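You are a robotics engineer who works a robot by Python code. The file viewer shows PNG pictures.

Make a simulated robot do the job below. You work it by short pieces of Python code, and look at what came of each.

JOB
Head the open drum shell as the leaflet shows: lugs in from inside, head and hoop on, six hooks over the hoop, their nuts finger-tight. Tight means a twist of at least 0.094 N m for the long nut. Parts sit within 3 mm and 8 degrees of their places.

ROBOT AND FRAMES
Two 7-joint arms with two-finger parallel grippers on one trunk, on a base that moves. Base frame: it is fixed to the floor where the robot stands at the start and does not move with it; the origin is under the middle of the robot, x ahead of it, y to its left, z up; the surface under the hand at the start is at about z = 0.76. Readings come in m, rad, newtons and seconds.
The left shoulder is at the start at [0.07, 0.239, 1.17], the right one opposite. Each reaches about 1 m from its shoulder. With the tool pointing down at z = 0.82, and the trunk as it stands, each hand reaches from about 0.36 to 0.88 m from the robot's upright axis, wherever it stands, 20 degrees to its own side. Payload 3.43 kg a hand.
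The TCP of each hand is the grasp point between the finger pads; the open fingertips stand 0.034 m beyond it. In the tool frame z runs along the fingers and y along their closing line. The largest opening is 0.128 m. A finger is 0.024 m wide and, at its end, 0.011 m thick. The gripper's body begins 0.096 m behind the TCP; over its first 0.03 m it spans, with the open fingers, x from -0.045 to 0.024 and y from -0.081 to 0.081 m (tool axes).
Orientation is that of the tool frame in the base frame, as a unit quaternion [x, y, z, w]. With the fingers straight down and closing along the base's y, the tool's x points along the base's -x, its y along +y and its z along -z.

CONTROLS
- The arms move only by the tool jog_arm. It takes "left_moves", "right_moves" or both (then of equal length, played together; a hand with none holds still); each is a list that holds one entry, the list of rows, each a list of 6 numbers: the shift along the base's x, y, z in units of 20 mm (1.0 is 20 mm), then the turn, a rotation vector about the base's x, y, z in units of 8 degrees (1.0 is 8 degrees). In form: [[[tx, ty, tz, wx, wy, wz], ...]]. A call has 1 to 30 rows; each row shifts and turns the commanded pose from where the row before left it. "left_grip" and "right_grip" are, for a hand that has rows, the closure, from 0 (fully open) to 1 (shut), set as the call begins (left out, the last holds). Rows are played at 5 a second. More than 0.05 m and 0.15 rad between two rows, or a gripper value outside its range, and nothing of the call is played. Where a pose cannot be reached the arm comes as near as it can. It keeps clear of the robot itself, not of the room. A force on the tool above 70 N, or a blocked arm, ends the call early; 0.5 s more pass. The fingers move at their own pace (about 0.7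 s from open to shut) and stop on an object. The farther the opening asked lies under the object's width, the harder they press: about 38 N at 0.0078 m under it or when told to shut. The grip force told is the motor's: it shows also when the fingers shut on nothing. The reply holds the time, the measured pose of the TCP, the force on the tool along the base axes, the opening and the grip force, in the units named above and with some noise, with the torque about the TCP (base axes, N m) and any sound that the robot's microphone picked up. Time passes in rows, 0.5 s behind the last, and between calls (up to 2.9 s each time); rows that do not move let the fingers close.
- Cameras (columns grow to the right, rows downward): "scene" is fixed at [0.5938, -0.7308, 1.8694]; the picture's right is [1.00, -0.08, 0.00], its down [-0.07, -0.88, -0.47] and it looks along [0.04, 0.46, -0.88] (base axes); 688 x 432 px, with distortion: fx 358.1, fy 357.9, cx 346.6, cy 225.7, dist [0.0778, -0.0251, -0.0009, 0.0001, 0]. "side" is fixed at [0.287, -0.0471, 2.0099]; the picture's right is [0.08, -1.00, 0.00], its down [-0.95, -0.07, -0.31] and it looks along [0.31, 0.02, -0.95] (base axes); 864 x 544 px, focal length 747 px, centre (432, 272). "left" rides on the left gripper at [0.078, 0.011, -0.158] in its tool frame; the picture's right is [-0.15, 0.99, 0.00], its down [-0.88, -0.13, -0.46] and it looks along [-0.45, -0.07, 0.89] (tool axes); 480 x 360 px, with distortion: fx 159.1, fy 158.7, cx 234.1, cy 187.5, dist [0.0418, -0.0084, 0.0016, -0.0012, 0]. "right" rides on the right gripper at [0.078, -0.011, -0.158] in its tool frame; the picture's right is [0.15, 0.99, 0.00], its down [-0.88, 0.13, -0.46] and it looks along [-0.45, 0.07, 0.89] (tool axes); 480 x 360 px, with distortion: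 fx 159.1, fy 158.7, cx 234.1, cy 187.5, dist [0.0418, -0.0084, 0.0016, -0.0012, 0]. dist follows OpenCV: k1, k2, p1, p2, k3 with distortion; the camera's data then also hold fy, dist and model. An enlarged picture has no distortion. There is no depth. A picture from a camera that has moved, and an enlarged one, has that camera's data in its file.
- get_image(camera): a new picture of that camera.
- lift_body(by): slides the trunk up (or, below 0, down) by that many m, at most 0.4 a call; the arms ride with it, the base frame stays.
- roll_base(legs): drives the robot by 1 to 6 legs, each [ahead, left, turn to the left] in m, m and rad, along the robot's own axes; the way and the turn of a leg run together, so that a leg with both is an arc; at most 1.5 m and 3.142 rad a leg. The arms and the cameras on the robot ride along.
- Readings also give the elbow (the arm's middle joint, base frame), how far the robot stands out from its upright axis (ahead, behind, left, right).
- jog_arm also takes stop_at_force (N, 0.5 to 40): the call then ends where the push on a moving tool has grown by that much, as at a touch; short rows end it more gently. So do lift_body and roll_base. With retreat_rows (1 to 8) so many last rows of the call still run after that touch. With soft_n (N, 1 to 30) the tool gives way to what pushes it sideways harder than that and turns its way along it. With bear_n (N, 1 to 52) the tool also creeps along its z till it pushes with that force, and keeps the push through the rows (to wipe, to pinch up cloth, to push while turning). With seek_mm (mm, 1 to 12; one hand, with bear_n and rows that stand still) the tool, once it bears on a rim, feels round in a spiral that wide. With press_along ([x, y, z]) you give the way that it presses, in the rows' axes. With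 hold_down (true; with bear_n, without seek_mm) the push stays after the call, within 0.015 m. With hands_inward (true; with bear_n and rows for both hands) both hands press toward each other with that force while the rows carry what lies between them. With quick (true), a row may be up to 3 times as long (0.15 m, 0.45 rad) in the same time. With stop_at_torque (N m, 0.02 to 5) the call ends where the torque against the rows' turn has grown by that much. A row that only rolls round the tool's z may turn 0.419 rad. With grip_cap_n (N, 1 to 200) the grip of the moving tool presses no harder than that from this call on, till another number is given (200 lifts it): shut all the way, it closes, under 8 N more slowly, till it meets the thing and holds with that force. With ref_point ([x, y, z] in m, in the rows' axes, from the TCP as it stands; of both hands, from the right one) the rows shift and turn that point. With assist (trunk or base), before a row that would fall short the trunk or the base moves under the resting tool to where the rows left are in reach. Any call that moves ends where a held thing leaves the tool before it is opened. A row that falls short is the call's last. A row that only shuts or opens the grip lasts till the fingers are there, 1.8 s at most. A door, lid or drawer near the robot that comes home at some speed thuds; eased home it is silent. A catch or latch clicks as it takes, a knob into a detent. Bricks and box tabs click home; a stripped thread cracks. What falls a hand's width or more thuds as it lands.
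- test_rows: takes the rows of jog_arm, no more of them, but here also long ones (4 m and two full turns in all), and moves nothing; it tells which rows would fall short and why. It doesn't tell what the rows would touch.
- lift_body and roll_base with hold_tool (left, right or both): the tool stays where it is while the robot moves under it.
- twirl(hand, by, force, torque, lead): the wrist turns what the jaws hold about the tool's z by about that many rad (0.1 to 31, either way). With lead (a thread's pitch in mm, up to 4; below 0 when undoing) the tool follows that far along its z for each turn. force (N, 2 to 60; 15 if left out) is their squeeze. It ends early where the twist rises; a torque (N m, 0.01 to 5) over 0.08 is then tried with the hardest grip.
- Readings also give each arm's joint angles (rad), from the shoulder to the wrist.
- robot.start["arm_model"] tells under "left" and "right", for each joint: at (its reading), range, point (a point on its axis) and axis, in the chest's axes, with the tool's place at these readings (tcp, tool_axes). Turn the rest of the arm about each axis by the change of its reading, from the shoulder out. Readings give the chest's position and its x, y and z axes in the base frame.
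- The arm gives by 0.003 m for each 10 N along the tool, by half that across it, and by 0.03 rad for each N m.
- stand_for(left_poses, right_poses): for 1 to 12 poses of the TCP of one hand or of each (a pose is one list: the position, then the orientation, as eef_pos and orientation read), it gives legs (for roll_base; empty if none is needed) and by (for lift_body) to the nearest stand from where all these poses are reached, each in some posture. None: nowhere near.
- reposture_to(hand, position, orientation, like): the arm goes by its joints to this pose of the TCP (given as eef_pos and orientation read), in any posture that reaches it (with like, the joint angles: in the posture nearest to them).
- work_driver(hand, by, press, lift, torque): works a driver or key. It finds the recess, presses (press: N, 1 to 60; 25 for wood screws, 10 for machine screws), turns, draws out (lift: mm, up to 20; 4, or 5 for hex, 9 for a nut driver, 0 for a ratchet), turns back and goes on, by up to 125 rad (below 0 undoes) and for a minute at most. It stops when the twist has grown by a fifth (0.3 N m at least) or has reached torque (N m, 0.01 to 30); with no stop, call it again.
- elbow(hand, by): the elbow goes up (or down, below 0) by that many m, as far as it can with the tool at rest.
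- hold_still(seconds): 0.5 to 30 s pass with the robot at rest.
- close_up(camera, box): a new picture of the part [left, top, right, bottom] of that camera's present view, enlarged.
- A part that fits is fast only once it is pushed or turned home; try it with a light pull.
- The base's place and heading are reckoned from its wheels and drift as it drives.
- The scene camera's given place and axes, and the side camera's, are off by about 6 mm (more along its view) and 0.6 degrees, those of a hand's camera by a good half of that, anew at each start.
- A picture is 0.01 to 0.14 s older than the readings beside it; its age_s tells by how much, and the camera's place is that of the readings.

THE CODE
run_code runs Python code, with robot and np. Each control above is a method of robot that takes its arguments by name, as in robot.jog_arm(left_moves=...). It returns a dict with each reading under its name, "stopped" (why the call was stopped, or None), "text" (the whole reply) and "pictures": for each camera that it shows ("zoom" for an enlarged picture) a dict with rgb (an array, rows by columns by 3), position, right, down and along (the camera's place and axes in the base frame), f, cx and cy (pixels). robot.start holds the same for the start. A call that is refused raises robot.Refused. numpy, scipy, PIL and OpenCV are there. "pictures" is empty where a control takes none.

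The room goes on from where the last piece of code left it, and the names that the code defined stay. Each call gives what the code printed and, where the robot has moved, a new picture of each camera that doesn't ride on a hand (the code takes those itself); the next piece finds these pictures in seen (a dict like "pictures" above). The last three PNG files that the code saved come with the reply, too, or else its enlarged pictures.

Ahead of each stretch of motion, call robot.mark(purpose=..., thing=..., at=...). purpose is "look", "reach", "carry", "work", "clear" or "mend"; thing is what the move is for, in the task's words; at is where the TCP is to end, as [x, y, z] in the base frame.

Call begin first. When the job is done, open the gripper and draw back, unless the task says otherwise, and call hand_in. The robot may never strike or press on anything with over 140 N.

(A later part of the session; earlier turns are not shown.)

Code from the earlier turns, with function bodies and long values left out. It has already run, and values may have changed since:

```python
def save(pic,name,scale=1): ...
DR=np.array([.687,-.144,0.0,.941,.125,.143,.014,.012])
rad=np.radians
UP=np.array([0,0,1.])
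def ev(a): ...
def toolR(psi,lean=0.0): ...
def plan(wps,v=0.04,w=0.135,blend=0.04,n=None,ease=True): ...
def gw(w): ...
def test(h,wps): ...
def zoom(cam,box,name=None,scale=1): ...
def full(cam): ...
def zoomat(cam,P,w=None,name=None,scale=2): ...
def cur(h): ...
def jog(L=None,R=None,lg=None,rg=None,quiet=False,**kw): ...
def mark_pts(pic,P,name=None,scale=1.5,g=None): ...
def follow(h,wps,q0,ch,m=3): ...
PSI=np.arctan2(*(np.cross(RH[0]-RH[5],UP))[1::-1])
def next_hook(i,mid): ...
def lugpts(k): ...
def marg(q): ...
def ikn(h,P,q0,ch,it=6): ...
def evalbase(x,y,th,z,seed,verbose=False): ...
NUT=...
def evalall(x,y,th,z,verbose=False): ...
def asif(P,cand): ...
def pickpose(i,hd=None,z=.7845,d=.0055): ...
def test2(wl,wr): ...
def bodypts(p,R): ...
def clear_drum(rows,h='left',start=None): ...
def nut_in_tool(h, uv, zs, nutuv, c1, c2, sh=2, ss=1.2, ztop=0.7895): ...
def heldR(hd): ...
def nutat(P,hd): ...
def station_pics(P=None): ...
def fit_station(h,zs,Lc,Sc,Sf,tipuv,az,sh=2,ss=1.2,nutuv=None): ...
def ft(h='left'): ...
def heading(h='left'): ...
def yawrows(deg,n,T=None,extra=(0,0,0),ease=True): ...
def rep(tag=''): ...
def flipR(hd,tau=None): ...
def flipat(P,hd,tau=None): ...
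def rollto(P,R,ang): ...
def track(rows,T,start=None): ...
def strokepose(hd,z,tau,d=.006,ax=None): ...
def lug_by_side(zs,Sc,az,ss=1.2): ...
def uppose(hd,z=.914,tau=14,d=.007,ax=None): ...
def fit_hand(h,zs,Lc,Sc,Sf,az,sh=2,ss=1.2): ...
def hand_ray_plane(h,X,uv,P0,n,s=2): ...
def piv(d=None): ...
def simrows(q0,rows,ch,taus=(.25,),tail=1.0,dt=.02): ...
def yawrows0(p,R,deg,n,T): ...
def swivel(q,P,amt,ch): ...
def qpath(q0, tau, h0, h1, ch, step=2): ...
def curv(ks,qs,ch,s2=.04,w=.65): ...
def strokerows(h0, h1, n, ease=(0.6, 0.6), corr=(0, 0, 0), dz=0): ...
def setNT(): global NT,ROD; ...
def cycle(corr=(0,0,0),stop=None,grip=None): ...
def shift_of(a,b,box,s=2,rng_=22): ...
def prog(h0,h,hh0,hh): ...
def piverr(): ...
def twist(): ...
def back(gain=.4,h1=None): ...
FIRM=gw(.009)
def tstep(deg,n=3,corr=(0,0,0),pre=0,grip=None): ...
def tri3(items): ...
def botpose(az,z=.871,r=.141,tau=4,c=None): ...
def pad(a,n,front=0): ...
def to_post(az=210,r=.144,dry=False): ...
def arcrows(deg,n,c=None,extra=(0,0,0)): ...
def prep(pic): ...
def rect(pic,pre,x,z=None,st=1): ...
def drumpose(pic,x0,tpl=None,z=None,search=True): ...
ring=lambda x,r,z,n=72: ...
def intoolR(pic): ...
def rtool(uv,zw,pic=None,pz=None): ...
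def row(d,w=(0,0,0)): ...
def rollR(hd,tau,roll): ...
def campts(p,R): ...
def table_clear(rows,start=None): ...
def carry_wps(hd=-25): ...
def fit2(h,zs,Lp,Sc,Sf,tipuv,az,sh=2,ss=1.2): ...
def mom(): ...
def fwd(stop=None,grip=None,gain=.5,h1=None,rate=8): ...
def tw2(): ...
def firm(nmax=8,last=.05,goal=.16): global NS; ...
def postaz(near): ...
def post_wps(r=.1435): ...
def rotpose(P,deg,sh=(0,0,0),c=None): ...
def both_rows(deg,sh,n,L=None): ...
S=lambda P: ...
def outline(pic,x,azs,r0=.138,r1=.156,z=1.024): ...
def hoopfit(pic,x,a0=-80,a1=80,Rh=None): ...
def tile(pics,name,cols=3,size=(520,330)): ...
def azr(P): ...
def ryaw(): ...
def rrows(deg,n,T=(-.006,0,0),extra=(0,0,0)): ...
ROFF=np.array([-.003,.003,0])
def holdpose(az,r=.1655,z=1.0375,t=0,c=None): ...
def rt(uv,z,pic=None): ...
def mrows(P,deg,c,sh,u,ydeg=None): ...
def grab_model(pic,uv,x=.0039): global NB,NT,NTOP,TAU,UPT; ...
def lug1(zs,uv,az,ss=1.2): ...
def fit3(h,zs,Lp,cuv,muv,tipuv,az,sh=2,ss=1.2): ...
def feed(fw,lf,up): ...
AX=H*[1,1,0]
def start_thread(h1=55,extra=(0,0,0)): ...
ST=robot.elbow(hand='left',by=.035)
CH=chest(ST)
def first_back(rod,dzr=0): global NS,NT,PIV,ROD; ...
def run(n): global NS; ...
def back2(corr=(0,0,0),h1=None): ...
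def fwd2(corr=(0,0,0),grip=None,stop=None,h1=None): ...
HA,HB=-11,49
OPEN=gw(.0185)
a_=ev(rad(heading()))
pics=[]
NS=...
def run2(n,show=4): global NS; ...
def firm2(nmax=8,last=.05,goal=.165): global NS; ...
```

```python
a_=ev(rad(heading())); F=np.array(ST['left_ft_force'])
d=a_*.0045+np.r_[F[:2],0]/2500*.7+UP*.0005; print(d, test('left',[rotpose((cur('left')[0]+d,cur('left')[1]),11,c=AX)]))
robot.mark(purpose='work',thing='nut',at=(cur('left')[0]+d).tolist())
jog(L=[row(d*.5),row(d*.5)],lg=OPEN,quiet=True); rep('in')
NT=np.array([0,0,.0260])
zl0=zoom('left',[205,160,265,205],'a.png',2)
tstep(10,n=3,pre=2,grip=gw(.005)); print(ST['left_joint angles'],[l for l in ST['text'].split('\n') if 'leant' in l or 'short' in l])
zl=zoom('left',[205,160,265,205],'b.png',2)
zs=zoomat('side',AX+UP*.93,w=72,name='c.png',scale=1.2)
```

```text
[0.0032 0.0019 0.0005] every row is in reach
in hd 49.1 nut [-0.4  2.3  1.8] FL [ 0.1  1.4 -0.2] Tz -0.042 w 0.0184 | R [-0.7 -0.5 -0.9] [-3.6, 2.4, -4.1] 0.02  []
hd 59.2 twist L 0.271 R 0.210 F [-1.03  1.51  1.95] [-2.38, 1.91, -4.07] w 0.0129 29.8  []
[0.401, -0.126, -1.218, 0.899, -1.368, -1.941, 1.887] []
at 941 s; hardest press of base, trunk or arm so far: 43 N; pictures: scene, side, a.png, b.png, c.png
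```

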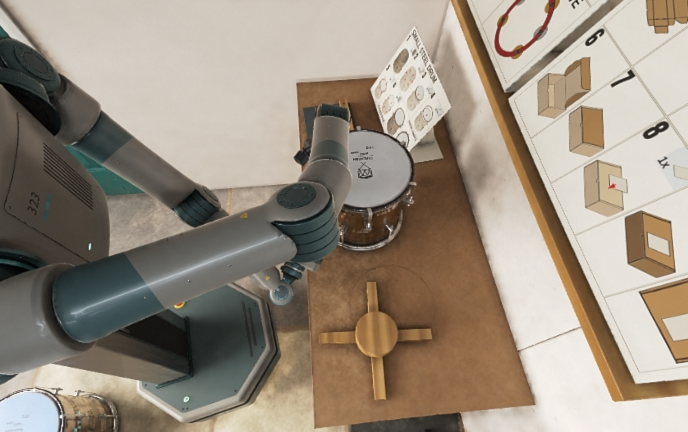

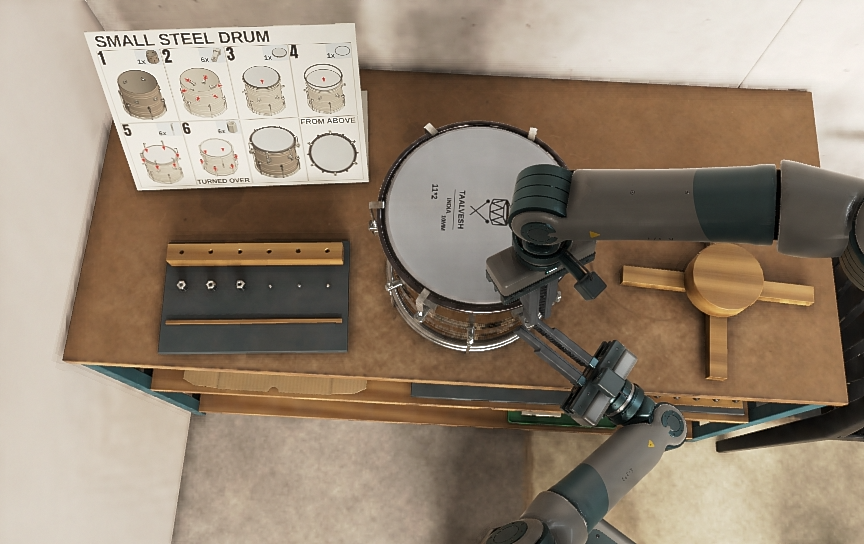

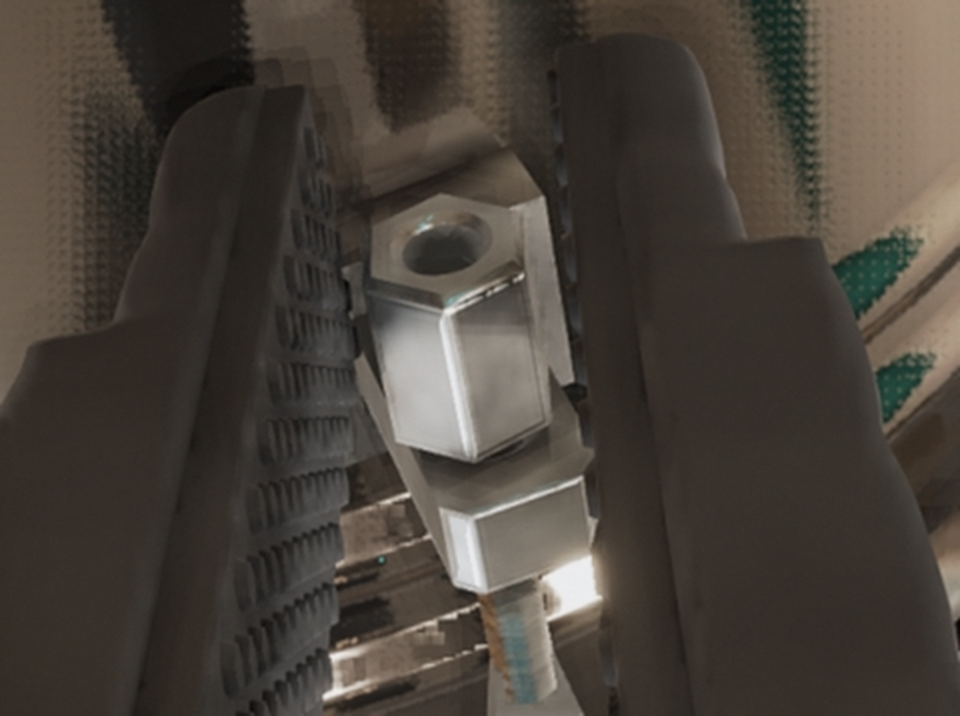

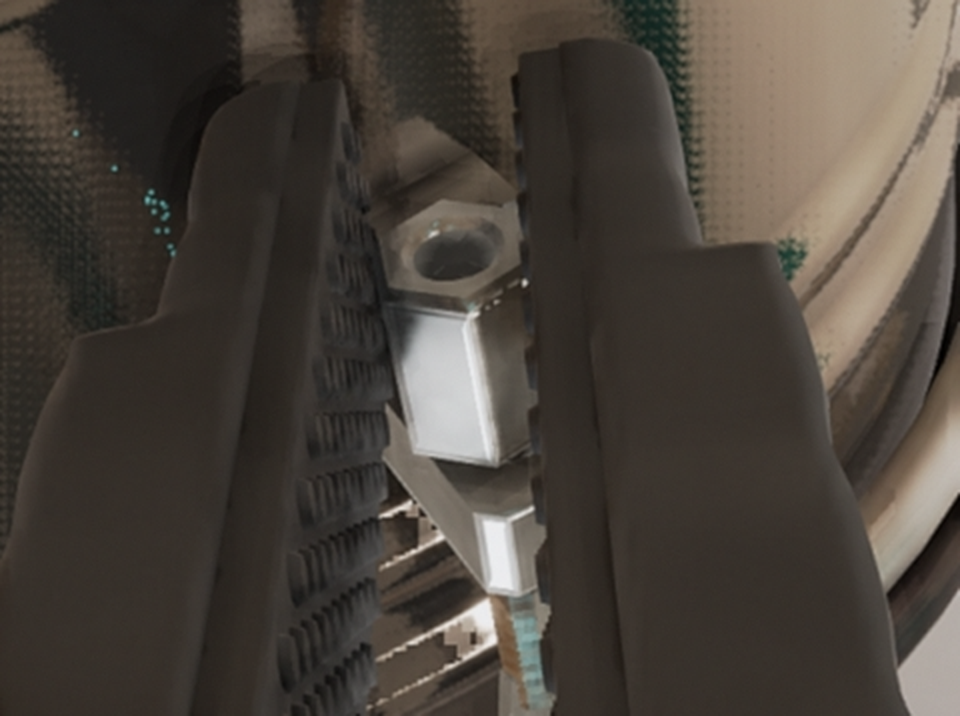

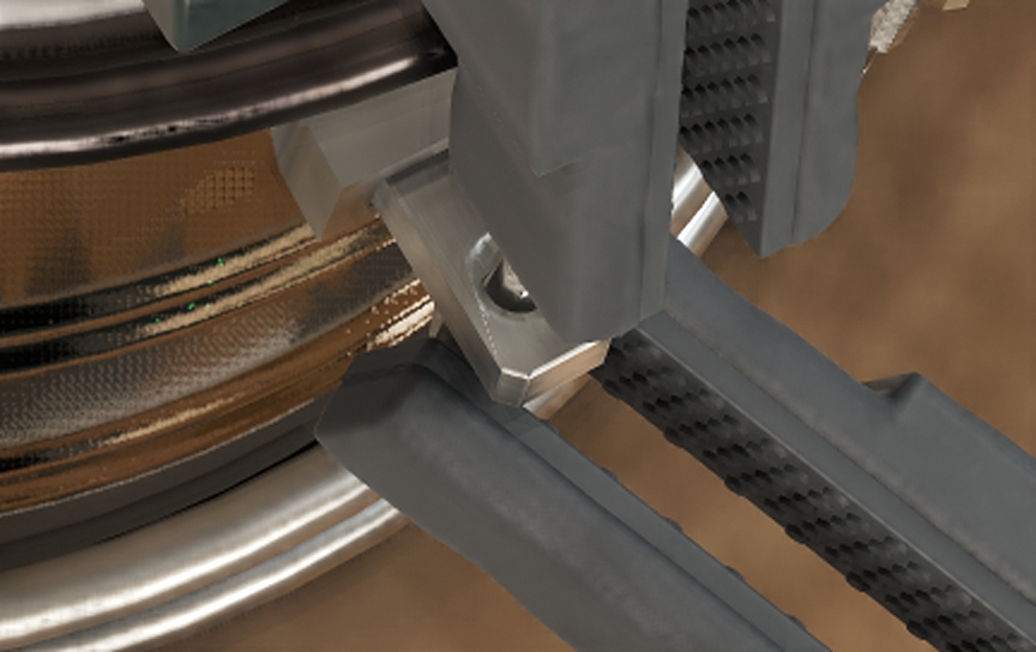

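```python
zs3=zoom('side',[390,100,650,380]); hf=hoopfit(zs3,[.700,-.089,rad(-90)],-50,90,Rh=.1478); x3=drumpose(zs3,[.705,-.086,rad(-90)])
zp=zoomat('side',[.545,-.09,.871],w=100); z4=zoomat('side',[.563,-.012,.9457],w=72)
DR[:3]=[hf[0],hf[1],rad(-89.6)]; cen=np.r_[DR[:2],0]
def postpts(az): return np.array([np.r_[DR[:2],z]+ev(rad(az))*r for r,z in((.159,.871),(.136,.871),(.152,.9))])
mark_pts(zp,postpts(postaz(180)),'a.png',1.2); mark_pts(z4,lugpts(4),'b.png',1.2)
zr=zoom('right',[150,120,330,255]); mark_pts(zr,np.r_[postpts(postaz(180)),postpts(postaz(240))],'c.png',2)
def rpose(az,r,z,lean,c=None):
    c=DR if c is None else c; R=toolR(rad(az-180),rad(lean)); return np.r_[c[:2],z]+ev(rad(az))*r-R[:,2]*.034+ROFF,R
az=postaz(240); print(az)
for lean in(25,35,50):
    wr=[rpose(212,.195,1.01,0),rpose(az-8,.2,.95,lean*.7),rpose(az,.18,.885,lean),rpose(az,.1525,.86,lean)]
    sw=[rotpose(wr[-1],d,(0,-.01*d/-66,0)) for d in(-22,-44,-66)]
    print(lean,test('right',wr+sw)[:260])
    w,o=follow('right',wr+sw,np.array(ST['right_joint angles']),CH,m=6)
    for qq,e,el in o[2:]: print('  ',qq.round(2),round(e,4),el.round(3))
```

```text
hoop [ 0.6994 -0.0882  0.146 ] 53 rms 0.00018
drum [ 0.7056 -0.0853] deg -90.13 corr 0.97
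239.9
25 every row is in reach
   [ 1.49  0.3  -2.21  1.73 -2.26  0.65 -2.09] 0.0 [ 0.566 -0.607  1.336]
   [ 1.45  0.23 -2.22  1.6  -2.22  0.6  -2.14] 0.0001 [ 0.563 -0.578  1.318]
   [ 1.33  0.14 -2.07  1.66 -2.39  0.98 -1.65] 0.0 [ 0.549 -0.538  1.273]
   [ 1.25 -0.05 -1.98  1.52 -2.36  1.25 -1.34] 0.0 [ 0.519 -0.463  1.242]
   [ 1.17 -0.26 -1.89  1.18 -2.28  1.4  -1.15] 0.0 [ 0.469 -0.381  1.223]
35 every row is in reach
   [ 1.41  0.39 -2.18  1.8  -2.65  0.63 -1.86] 0.0 [ 0.559 -0.646  1.306]
   [ 1.37  0.32 -2.19  1.67 -2.63  0.57 -1.88] 0.0001 [ 0.557 -0.617  1.289]
   [ 1.22  0.2  -2.02  1.74 -2.71  1.07 -1.55] 0.0 [ 0.538 -0.568  1.232]
   [ 1.12 -0.02 -1.91  1.58 -2.66  1.4  -1.3 ] 0.0 [ 0.502 -0.478  1.193]
   [ 1.04 -0.27 -1.81  1.19 -2.6   1.56 -1.15] 0.0 [ 0.443 -0.382  1.178]
50 right hand would fall short: row 5, 6, 7 (row 5: joint 5, 7 at its end (1 is at the shoulder); short by 0.044 m and 0.244 rad; another posture of the arm reaches the last pose; with assist the robot looks for a place from which the rows are in reach)
   [ 0.72  0.58 -1.36  1.83 -2.78  0.7  -2.52] 0.0 [ 0.433 -0.746  1.111]
   [ 0.72  0.51 -1.36  1.7  -2.78  0.65 -2.54] 0.0001 [ 0.435 -0.717  1.101]
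   [ 0.28  0.21 -0.73  1.74 -2.78  0.96 -2.92] 0.0824 [ 0.294 -0.637  0.991]
   [ 1.35 -0.27 -2.43  1.59 -2.67  1.37 -0.71] 0.0 [ 0.491 -0.381  1.275]
   [ 1.   -0.32 -1.96  1.18 -2.78  1.65 -1.01] 0.0078 [ 0.424 -0.367  1.167]
at 941 s; hardest press of base, trunk or arm so far: 43 N; pictures: scene, side, a.png, b.png, c.png
```

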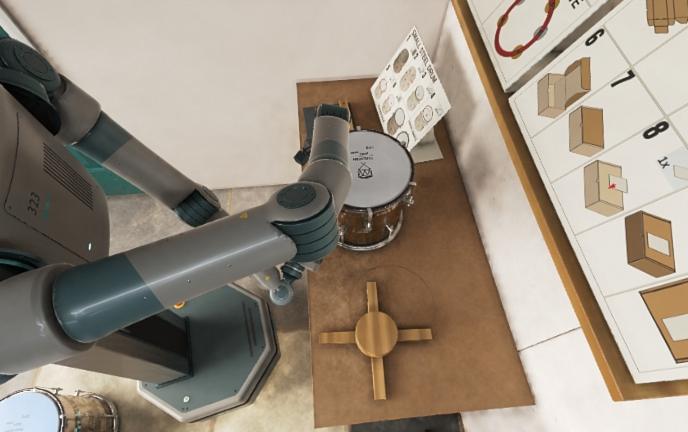

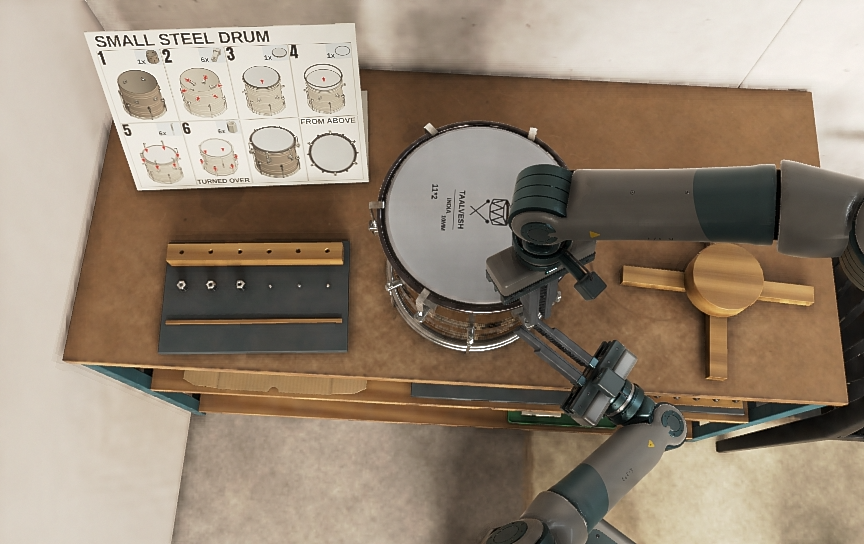

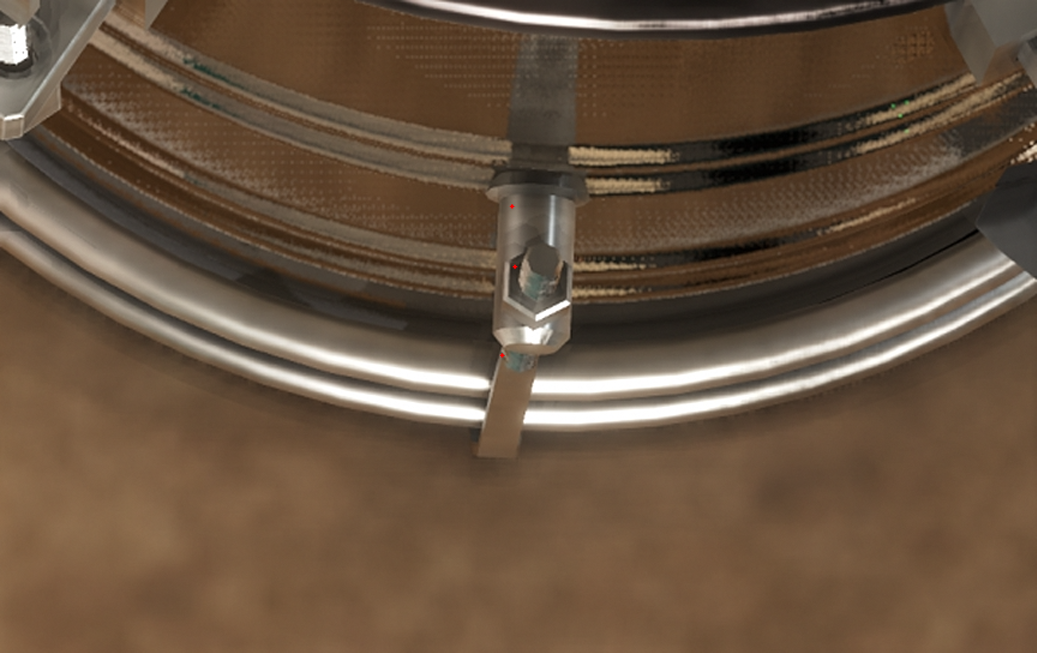

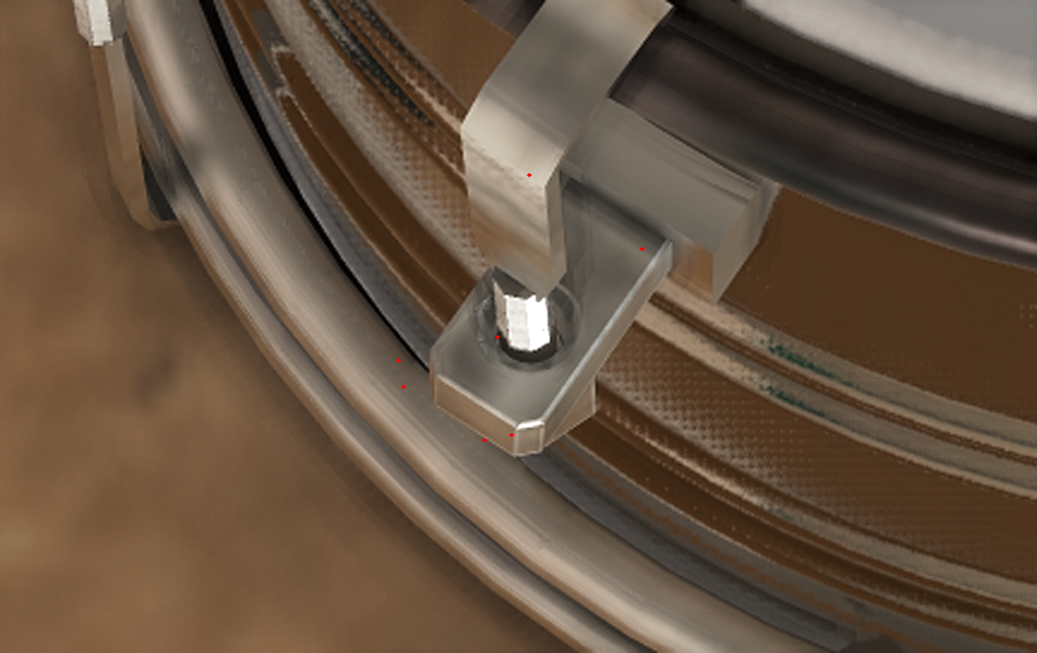

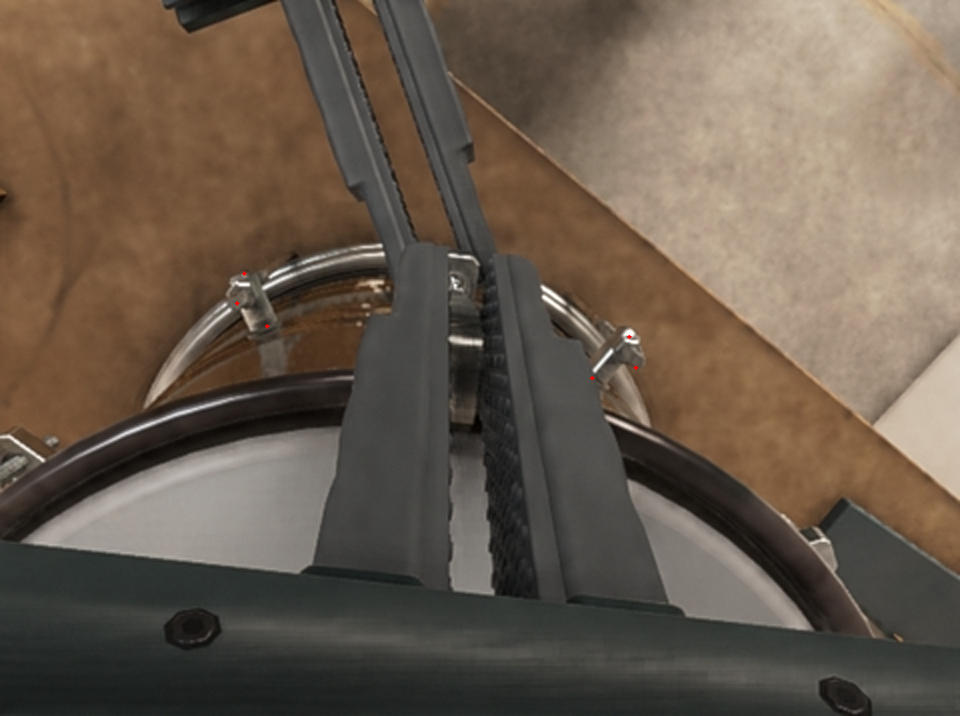

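```python
import inspect
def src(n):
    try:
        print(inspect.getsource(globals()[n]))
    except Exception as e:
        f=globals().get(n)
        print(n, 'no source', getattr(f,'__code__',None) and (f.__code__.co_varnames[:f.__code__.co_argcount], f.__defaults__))
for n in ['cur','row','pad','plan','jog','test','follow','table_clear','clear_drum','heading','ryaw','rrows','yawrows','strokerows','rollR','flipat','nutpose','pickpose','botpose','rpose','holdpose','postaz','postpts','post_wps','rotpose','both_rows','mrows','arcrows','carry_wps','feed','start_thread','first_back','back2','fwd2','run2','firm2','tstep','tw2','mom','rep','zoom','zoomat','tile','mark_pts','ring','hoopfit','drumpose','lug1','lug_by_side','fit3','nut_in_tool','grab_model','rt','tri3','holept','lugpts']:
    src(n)
print(DR, NUT)
```

```text
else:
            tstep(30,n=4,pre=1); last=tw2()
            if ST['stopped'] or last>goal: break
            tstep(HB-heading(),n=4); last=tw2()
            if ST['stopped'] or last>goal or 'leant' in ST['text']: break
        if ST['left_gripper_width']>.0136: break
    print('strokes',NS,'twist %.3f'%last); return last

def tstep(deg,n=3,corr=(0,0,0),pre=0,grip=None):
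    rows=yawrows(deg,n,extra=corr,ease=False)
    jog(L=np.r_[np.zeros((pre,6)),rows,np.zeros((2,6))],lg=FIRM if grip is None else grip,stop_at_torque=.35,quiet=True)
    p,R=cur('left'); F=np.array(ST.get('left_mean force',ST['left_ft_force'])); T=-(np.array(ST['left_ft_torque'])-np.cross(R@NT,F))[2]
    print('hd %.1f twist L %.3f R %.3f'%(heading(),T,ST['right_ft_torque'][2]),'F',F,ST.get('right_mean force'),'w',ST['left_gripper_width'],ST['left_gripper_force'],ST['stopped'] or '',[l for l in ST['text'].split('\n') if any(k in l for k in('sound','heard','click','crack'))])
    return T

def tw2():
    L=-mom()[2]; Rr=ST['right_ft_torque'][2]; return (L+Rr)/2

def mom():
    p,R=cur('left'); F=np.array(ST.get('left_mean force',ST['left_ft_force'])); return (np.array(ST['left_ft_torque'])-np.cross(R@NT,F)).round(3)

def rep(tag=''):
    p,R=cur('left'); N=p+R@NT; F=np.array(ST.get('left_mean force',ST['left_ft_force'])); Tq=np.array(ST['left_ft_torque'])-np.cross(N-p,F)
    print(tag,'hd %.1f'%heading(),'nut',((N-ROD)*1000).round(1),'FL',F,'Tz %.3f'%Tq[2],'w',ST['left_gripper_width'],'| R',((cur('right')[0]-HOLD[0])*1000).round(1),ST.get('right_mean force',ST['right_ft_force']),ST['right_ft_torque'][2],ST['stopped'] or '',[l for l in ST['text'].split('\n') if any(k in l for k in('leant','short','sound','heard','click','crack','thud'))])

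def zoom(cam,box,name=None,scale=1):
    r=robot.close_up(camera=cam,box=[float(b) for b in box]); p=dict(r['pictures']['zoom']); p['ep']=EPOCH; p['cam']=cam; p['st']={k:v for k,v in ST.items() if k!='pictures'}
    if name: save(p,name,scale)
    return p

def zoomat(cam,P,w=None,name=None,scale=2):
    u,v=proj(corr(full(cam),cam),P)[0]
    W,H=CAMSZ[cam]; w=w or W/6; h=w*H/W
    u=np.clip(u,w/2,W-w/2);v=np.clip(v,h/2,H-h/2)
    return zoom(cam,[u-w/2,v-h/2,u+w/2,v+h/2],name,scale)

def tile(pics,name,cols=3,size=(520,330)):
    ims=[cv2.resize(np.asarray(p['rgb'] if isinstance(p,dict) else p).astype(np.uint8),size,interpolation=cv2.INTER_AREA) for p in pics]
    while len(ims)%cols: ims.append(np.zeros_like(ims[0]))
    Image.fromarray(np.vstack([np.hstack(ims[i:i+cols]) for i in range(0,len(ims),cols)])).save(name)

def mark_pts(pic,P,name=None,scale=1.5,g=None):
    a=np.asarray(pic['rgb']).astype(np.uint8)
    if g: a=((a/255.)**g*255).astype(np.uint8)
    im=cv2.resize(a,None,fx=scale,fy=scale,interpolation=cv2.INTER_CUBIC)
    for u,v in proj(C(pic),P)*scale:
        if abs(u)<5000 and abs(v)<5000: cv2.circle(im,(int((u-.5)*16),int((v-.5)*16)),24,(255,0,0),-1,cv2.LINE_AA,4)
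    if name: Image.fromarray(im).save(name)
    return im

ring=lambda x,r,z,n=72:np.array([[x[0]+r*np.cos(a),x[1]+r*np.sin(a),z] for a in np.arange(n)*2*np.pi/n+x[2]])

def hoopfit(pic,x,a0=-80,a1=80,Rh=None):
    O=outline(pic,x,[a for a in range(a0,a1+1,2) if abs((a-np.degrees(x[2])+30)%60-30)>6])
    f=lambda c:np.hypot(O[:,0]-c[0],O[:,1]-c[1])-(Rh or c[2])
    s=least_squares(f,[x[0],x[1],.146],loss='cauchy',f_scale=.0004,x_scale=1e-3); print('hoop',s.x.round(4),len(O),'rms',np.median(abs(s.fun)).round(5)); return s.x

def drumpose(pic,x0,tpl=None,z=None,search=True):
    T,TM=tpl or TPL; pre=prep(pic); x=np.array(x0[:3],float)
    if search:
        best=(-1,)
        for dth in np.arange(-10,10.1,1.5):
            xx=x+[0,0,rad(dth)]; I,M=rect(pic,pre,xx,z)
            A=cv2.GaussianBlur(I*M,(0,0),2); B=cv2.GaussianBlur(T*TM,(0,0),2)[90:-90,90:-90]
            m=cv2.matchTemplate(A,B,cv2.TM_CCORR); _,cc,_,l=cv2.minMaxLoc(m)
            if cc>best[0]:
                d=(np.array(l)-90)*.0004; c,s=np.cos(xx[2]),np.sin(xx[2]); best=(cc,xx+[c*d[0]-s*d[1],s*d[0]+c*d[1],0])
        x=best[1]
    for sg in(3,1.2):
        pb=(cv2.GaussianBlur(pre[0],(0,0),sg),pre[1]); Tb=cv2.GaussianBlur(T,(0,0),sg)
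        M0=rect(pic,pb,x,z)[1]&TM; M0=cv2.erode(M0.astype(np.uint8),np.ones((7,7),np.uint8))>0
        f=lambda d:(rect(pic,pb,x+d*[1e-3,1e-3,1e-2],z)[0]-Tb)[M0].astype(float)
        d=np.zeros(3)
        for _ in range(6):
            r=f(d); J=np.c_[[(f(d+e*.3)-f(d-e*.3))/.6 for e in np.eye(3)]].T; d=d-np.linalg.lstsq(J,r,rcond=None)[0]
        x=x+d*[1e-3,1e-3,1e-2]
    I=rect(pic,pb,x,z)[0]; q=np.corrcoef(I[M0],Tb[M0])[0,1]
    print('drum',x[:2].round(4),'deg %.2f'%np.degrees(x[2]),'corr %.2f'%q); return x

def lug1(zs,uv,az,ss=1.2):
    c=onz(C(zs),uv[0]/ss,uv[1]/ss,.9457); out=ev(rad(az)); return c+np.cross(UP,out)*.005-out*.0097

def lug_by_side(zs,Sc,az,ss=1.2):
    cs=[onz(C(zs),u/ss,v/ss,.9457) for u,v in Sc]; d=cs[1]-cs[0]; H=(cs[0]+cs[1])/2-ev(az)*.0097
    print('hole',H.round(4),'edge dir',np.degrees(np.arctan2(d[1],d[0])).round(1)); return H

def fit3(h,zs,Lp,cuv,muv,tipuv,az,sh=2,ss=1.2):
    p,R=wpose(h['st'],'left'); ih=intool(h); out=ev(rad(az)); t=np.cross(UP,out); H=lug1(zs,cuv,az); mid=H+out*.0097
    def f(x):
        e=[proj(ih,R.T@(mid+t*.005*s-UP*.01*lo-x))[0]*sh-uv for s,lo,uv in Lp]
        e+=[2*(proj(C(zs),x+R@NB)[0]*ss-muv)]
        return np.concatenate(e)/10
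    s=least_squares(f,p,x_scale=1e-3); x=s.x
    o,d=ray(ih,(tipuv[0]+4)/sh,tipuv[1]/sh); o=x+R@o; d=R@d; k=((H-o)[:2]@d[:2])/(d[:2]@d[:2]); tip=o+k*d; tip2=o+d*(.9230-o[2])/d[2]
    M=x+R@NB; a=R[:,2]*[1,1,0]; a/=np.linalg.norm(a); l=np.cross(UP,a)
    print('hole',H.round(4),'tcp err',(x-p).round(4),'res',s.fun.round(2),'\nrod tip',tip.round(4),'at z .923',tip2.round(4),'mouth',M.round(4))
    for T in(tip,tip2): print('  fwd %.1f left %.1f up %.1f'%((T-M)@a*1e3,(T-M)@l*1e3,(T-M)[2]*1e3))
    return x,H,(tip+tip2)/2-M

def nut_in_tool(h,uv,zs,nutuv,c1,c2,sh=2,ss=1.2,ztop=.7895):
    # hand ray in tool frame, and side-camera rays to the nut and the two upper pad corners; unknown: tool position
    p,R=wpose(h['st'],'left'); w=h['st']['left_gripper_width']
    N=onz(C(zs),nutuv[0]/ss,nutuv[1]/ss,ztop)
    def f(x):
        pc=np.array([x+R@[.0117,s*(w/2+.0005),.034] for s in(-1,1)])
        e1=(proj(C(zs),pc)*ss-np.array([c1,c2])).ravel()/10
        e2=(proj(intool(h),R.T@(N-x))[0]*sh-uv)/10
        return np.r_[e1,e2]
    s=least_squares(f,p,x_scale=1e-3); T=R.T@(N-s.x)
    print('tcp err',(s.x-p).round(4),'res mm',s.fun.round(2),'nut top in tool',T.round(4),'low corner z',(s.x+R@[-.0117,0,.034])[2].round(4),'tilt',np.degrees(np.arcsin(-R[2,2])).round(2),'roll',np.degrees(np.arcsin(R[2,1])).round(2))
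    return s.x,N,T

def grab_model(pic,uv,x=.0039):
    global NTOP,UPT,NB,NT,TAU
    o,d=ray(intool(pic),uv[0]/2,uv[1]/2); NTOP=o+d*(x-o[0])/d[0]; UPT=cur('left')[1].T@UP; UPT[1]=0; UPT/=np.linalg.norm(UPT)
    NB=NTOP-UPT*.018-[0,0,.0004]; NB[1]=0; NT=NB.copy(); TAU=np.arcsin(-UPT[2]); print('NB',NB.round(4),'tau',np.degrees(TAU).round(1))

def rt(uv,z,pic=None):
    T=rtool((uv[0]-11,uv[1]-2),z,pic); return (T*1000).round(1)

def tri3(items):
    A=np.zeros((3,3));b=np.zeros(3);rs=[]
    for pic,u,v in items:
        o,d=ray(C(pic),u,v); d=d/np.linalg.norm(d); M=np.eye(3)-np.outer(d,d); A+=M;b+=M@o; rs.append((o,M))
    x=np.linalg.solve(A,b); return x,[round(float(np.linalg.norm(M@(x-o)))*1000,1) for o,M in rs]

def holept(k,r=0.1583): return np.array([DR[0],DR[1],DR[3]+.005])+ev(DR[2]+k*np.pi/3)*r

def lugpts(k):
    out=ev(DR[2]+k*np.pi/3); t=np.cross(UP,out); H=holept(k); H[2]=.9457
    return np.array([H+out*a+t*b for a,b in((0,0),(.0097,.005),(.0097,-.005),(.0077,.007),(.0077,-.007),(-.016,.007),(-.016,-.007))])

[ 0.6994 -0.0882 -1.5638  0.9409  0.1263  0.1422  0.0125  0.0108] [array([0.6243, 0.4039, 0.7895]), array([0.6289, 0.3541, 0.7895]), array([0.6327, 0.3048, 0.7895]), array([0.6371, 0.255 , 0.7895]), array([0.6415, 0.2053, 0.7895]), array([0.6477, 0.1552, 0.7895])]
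at 941 s; hardest press of base, trunk or arm so far: 43 N; pictures: none, as the robot has not moved
```

```python
fs=full('side'); fc=full('scene'); save(fs,'a.png',1.5); save(fc,'b.png',1.8)
zs3=zoom('side',[390,100,650,380],'c.png',1.3)
for h in('left','right'): p,R=cur(h); print(h,p.round(4),R.round(3).tolist(),ST[h+'_joint angles'],ST[h+'_elbow'])
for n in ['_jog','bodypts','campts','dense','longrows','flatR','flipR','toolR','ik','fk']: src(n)
print(PSI, {k:v for k,v in ST.items() if k not in('pictures','text')})
```

```text
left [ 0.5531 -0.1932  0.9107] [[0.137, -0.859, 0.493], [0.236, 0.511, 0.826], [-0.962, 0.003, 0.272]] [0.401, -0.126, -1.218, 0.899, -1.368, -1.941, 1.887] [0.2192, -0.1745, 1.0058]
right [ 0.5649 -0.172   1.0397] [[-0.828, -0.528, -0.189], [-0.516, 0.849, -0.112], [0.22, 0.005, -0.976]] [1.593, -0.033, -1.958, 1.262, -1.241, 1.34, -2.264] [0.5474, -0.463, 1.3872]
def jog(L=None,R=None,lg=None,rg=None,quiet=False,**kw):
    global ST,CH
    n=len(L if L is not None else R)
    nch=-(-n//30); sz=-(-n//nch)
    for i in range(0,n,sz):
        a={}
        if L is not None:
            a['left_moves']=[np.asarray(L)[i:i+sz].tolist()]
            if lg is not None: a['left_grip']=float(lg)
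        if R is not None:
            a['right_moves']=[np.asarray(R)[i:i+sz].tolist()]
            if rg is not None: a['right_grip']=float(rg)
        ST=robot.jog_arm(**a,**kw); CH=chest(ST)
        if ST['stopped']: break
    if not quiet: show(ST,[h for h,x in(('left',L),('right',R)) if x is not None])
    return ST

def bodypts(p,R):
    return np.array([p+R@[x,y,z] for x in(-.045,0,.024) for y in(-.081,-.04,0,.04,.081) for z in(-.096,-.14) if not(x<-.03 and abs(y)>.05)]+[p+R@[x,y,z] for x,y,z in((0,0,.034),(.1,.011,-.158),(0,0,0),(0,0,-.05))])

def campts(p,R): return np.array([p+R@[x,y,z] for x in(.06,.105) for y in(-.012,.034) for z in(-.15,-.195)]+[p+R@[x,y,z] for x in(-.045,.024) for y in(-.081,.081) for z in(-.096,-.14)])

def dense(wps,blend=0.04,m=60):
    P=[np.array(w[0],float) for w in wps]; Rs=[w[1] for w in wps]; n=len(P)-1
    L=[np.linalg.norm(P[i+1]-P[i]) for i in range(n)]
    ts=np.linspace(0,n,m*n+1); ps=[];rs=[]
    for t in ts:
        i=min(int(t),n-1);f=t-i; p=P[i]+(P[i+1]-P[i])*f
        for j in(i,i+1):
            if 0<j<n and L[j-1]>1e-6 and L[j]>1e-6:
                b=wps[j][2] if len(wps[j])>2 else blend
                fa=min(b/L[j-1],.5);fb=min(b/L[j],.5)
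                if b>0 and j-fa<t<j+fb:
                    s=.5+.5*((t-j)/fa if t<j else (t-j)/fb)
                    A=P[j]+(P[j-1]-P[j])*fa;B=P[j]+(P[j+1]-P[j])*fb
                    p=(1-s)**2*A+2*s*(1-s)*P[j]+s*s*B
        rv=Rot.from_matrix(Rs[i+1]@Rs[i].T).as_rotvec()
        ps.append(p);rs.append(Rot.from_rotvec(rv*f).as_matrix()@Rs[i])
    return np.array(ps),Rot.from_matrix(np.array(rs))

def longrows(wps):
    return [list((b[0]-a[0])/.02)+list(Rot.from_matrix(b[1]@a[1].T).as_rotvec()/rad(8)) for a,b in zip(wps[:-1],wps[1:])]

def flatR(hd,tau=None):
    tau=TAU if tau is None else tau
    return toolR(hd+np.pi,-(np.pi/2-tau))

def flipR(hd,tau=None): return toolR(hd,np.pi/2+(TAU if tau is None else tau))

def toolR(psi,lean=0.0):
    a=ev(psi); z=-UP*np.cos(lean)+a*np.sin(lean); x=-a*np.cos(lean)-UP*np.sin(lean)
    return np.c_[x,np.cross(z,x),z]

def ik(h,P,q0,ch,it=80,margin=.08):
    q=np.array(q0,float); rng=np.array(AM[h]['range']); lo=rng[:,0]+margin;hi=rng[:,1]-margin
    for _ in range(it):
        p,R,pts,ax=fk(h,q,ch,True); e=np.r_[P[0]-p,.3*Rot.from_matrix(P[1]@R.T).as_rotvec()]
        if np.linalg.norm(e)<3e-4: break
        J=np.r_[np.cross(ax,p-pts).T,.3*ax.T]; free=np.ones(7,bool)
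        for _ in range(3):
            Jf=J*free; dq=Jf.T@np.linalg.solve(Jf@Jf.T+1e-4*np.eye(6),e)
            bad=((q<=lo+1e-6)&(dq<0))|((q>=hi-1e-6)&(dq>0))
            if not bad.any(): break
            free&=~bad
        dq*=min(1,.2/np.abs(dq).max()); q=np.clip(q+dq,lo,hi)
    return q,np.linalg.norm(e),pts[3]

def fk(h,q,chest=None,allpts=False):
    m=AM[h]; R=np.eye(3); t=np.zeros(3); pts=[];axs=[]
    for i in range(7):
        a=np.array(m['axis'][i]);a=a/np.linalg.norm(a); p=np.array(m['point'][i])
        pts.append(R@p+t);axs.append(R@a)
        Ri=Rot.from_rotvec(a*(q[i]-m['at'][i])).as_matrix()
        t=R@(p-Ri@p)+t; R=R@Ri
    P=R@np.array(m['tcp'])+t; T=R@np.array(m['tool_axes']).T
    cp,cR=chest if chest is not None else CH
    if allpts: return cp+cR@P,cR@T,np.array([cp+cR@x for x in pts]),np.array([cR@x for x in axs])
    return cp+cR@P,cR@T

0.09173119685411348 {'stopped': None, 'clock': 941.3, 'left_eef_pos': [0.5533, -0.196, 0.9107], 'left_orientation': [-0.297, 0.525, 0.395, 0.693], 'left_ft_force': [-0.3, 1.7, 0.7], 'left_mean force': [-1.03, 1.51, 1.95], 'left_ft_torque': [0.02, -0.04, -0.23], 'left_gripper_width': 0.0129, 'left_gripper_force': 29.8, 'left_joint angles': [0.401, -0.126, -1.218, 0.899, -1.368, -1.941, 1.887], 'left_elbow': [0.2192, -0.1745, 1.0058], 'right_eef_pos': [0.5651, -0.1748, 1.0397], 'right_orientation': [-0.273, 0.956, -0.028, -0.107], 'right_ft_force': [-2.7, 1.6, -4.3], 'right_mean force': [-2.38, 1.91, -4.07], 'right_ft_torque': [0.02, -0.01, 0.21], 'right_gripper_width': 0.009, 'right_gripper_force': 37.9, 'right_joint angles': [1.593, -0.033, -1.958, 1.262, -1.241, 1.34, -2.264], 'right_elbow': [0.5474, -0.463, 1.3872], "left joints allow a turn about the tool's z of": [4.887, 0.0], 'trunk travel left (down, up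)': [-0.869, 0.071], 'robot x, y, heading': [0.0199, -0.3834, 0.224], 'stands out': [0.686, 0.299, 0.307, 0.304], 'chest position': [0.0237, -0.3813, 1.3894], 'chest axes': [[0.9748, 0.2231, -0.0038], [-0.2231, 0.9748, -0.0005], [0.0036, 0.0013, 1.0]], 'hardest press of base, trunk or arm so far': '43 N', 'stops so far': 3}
at 941 s; hardest press of base, trunk or arm so far: 43 N; pictures: a.png, b.png, c.png
```

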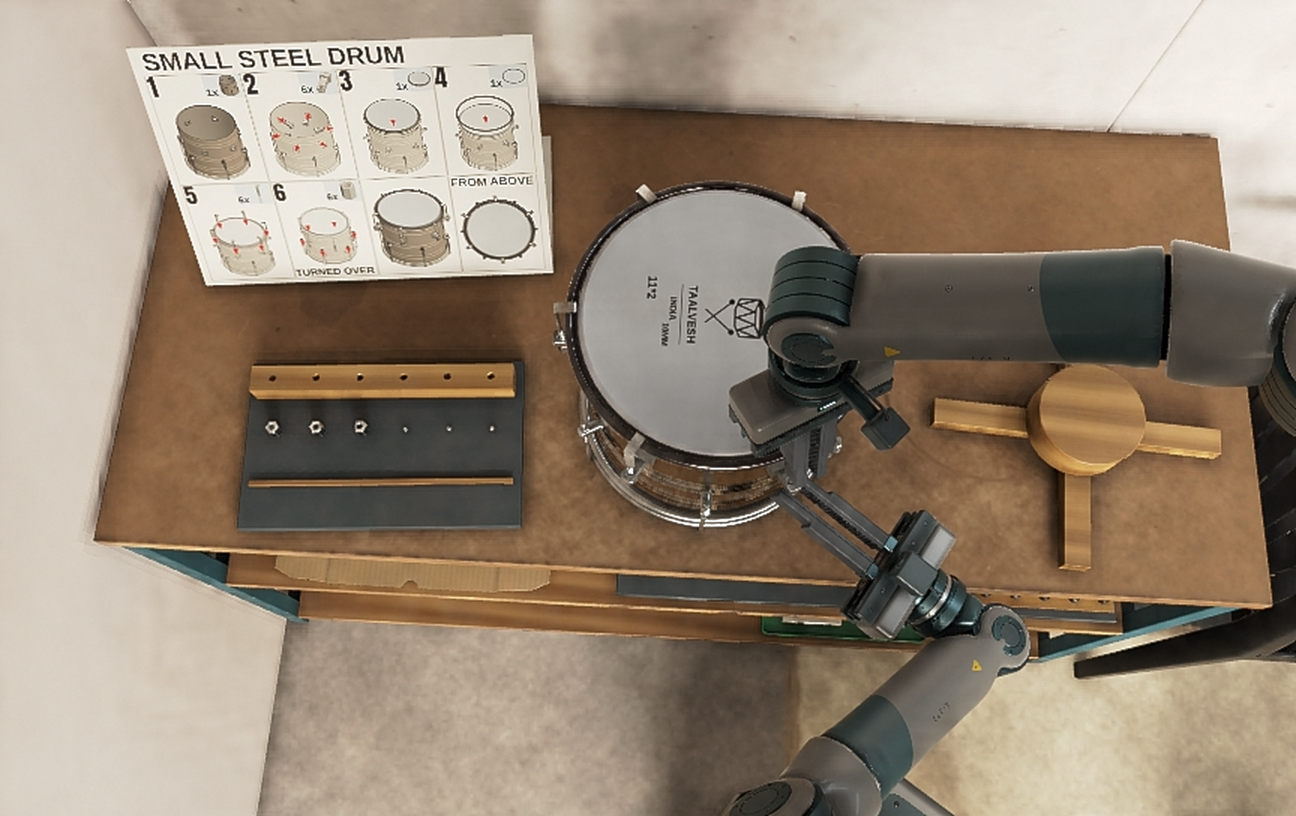

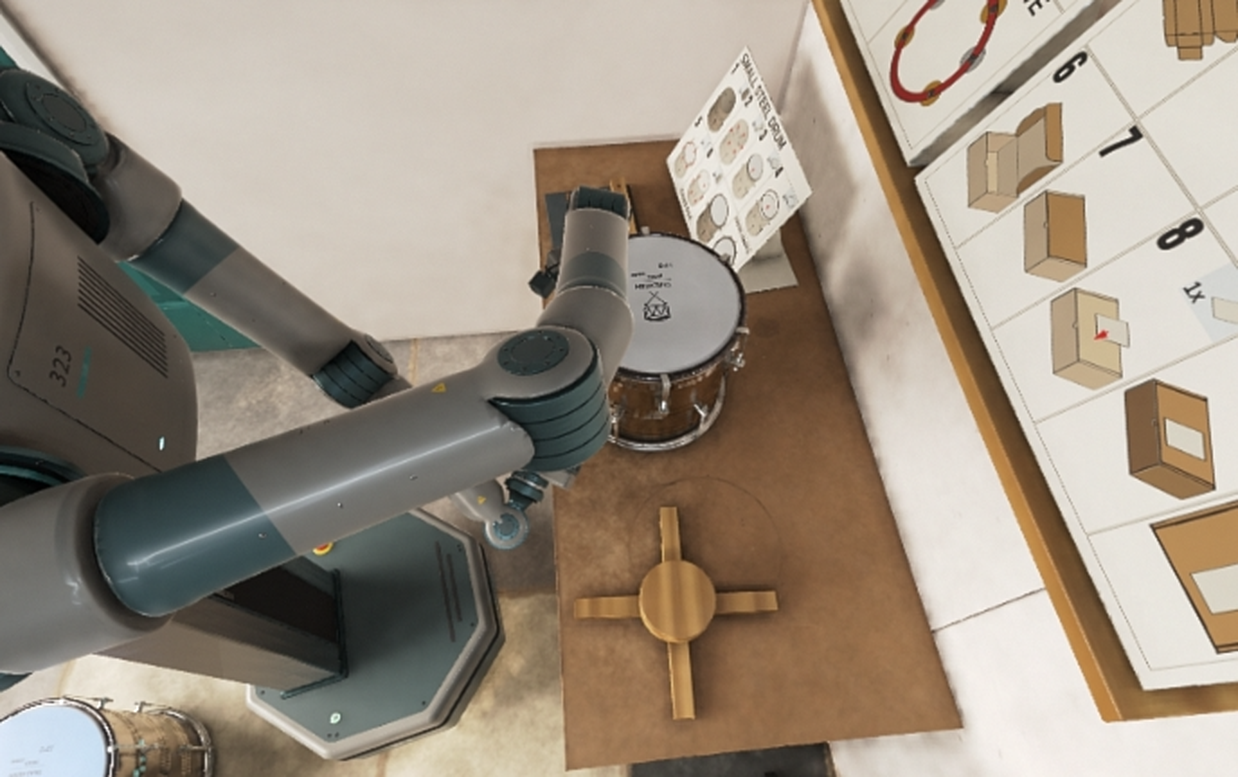

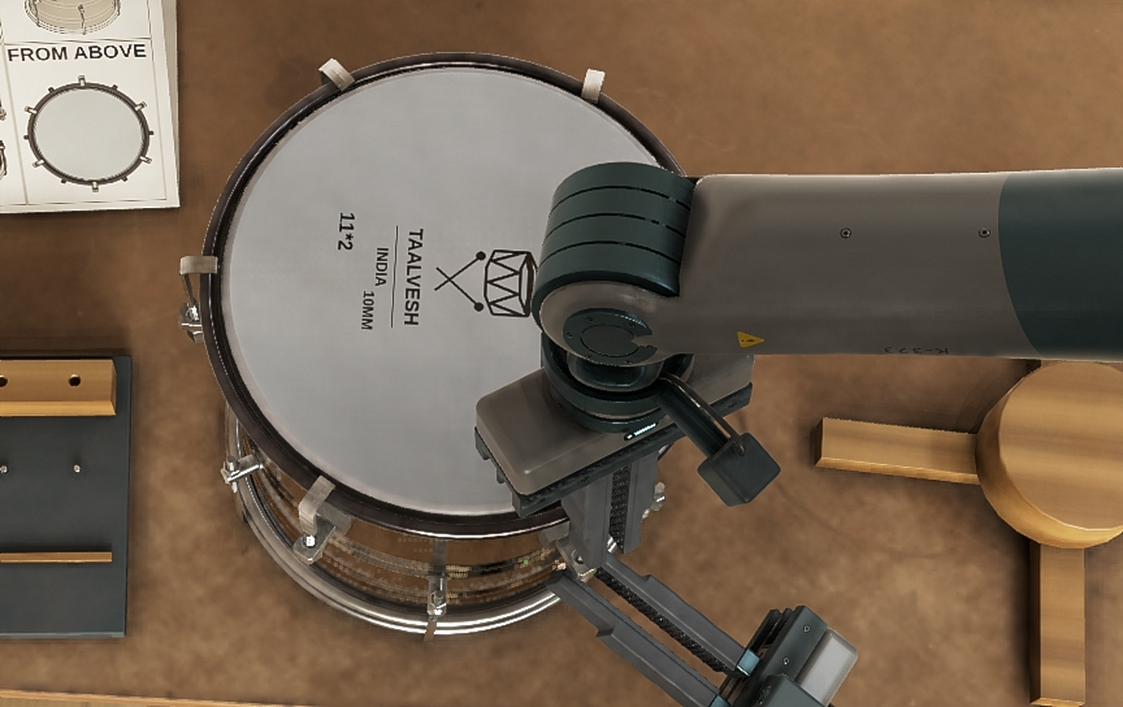

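```python
DR[:3]=[0.7007,-0.0915,rad(-89.5)]
def post_wps2(az,tau=18,r=.1455):
    p,R=cur('left'); h=heading(); P=botpose(az,r=r,tau=tau); Pp=botpose(az,r=.18,tau=tau)
    b=p-ev(rad(h))*.035-UP*.002
    return [(b,R),((b+Pp[0])/2-ev(rad((h+az-180)/2))*.012+UP*.004,rollR((h+az-180)/2,2,-90)),Pp,P]
def swing(P,deg,sh,m=6): return [rotpose(P,deg*s,np.array(sh)*s) for s in np.arange(1,m+1)/m]
azL=postaz(180); azR=postaz(240); print(azL,azR)
for tau in(12,18,24):
    W=post_wps2(azL,tau); S=swing(W[-1],-66,(0,-.01,0))
    print(tau,test('left',W+S)[:700])
    w,o=follow('left',W+S,ST['left_joint angles'],CH); print(round(w,4)); 
    for q,e,el in o[2::2]+o[-1:]: print('  ',q.round(2),round(e,4),el.round(3))
    rows=plan([cur('left')]+W[:3]); print(len(rows),table_clear(rows).min(),clear_drum(rows))
```

```text
180.0 240.0
12 left hand would fall short: row 1, 10 (row 1: the arm would meet the robot's body; short by 0.035 m and 0.0 rad; the last pose is in reach with the trunk moved by -0.15 m; with assist the robot looks for a place from which the rows are in reach)
0.025
   [ 0.56  0.76 -1.72  1.86 -1.02 -1.16 -1.14] 0.0 [0.14  0.171 1.106]
   [ 0.67  0.84 -1.74  1.74 -1.17 -0.87 -0.93] 0.0 [0.15  0.198 1.143]
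   [ 0.9   0.89 -1.94  1.44 -1.95 -0.68 -0.06] 0.0 [0.18  0.222 1.199]
   [ 1.05  0.65 -2.24  0.78 -2.42 -1.17  0.6 ] 0.0001 [0.272 0.166 1.196]
   [ 0.93  0.4  -2.31  0.11 -2.47 -1.59  0.86] 0.025 [0.304 0.105 1.157]
28 0.02 (np.float64(0.0), np.float64(0.812))
18 left hand would fall short: row 1, 10 (row 1: the arm would meet the robot's body; short by 0.035 m and 0.0 rad; the last pose is in reach with the trunk moved by -0.15 m; with assist the robot looks for a place from which the rows are in reach)
0.0095
   [ 0.61  0.79 -1.73  1.93 -0.86 -1.13 -1.23] 0.0 [0.148 0.18  1.119]
   [ 0.71  0.87 -1.74  1.82 -0.97 -0.81 -1.08] 0.0 [0.153 0.207 1.157]
   [ 0.9   0.93 -1.87  1.52 -1.94 -0.5  -0.09] 0.0001 [0.169 0.231 1.209]
   [ 1.13  0.7  -2.27  0.92 -2.48 -1.02  0.61] 0.0 [0.272 0.183 1.225]
   [ 0.97  0.4  -2.32  0.12 -2.54 -1.53  0.89] 0.0095 [0.312 0.107 1.169]
28 0.02 (np.float64(0.0), np.float64(0.812))
24 left hand would fall short: row 1 (row 1: the arm would meet the robot's body; short by 0.035 m and 0.0 rad; another posture of the arm reaches the last pose; with assist the robot looks for a place from which the rows are in reach)
0.0003
   [ 0.67  0.8  -1.74  1.99 -0.69 -1.13 -1.32] 0.0 [0.159 0.187 1.134]
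   [ 0.77  0.88 -1.75  1.88 -0.76 -0.77 -1.23] 0.0 [0.16  0.214 1.172]
   [ 0.86  0.97 -1.73  1.59 -1.95 -0.29 -0.12] 0.0 [0.155 0.237 1.21 ]
   [ 1.22  0.72 -2.32  1.03 -2.52 -0.88  0.64] 0.0 [0.276 0.193 1.252]
   [ 1.11  0.5  -2.38  0.46 -2.61 -1.31  0.83] 0.0 [0.319 0.123 1.198]
28 0.02 (np.float64(0.0), np.float64(0.812))
at 941 s; hardest press of base, trunk or arm so far: 43 N; pictures: scene, side
```

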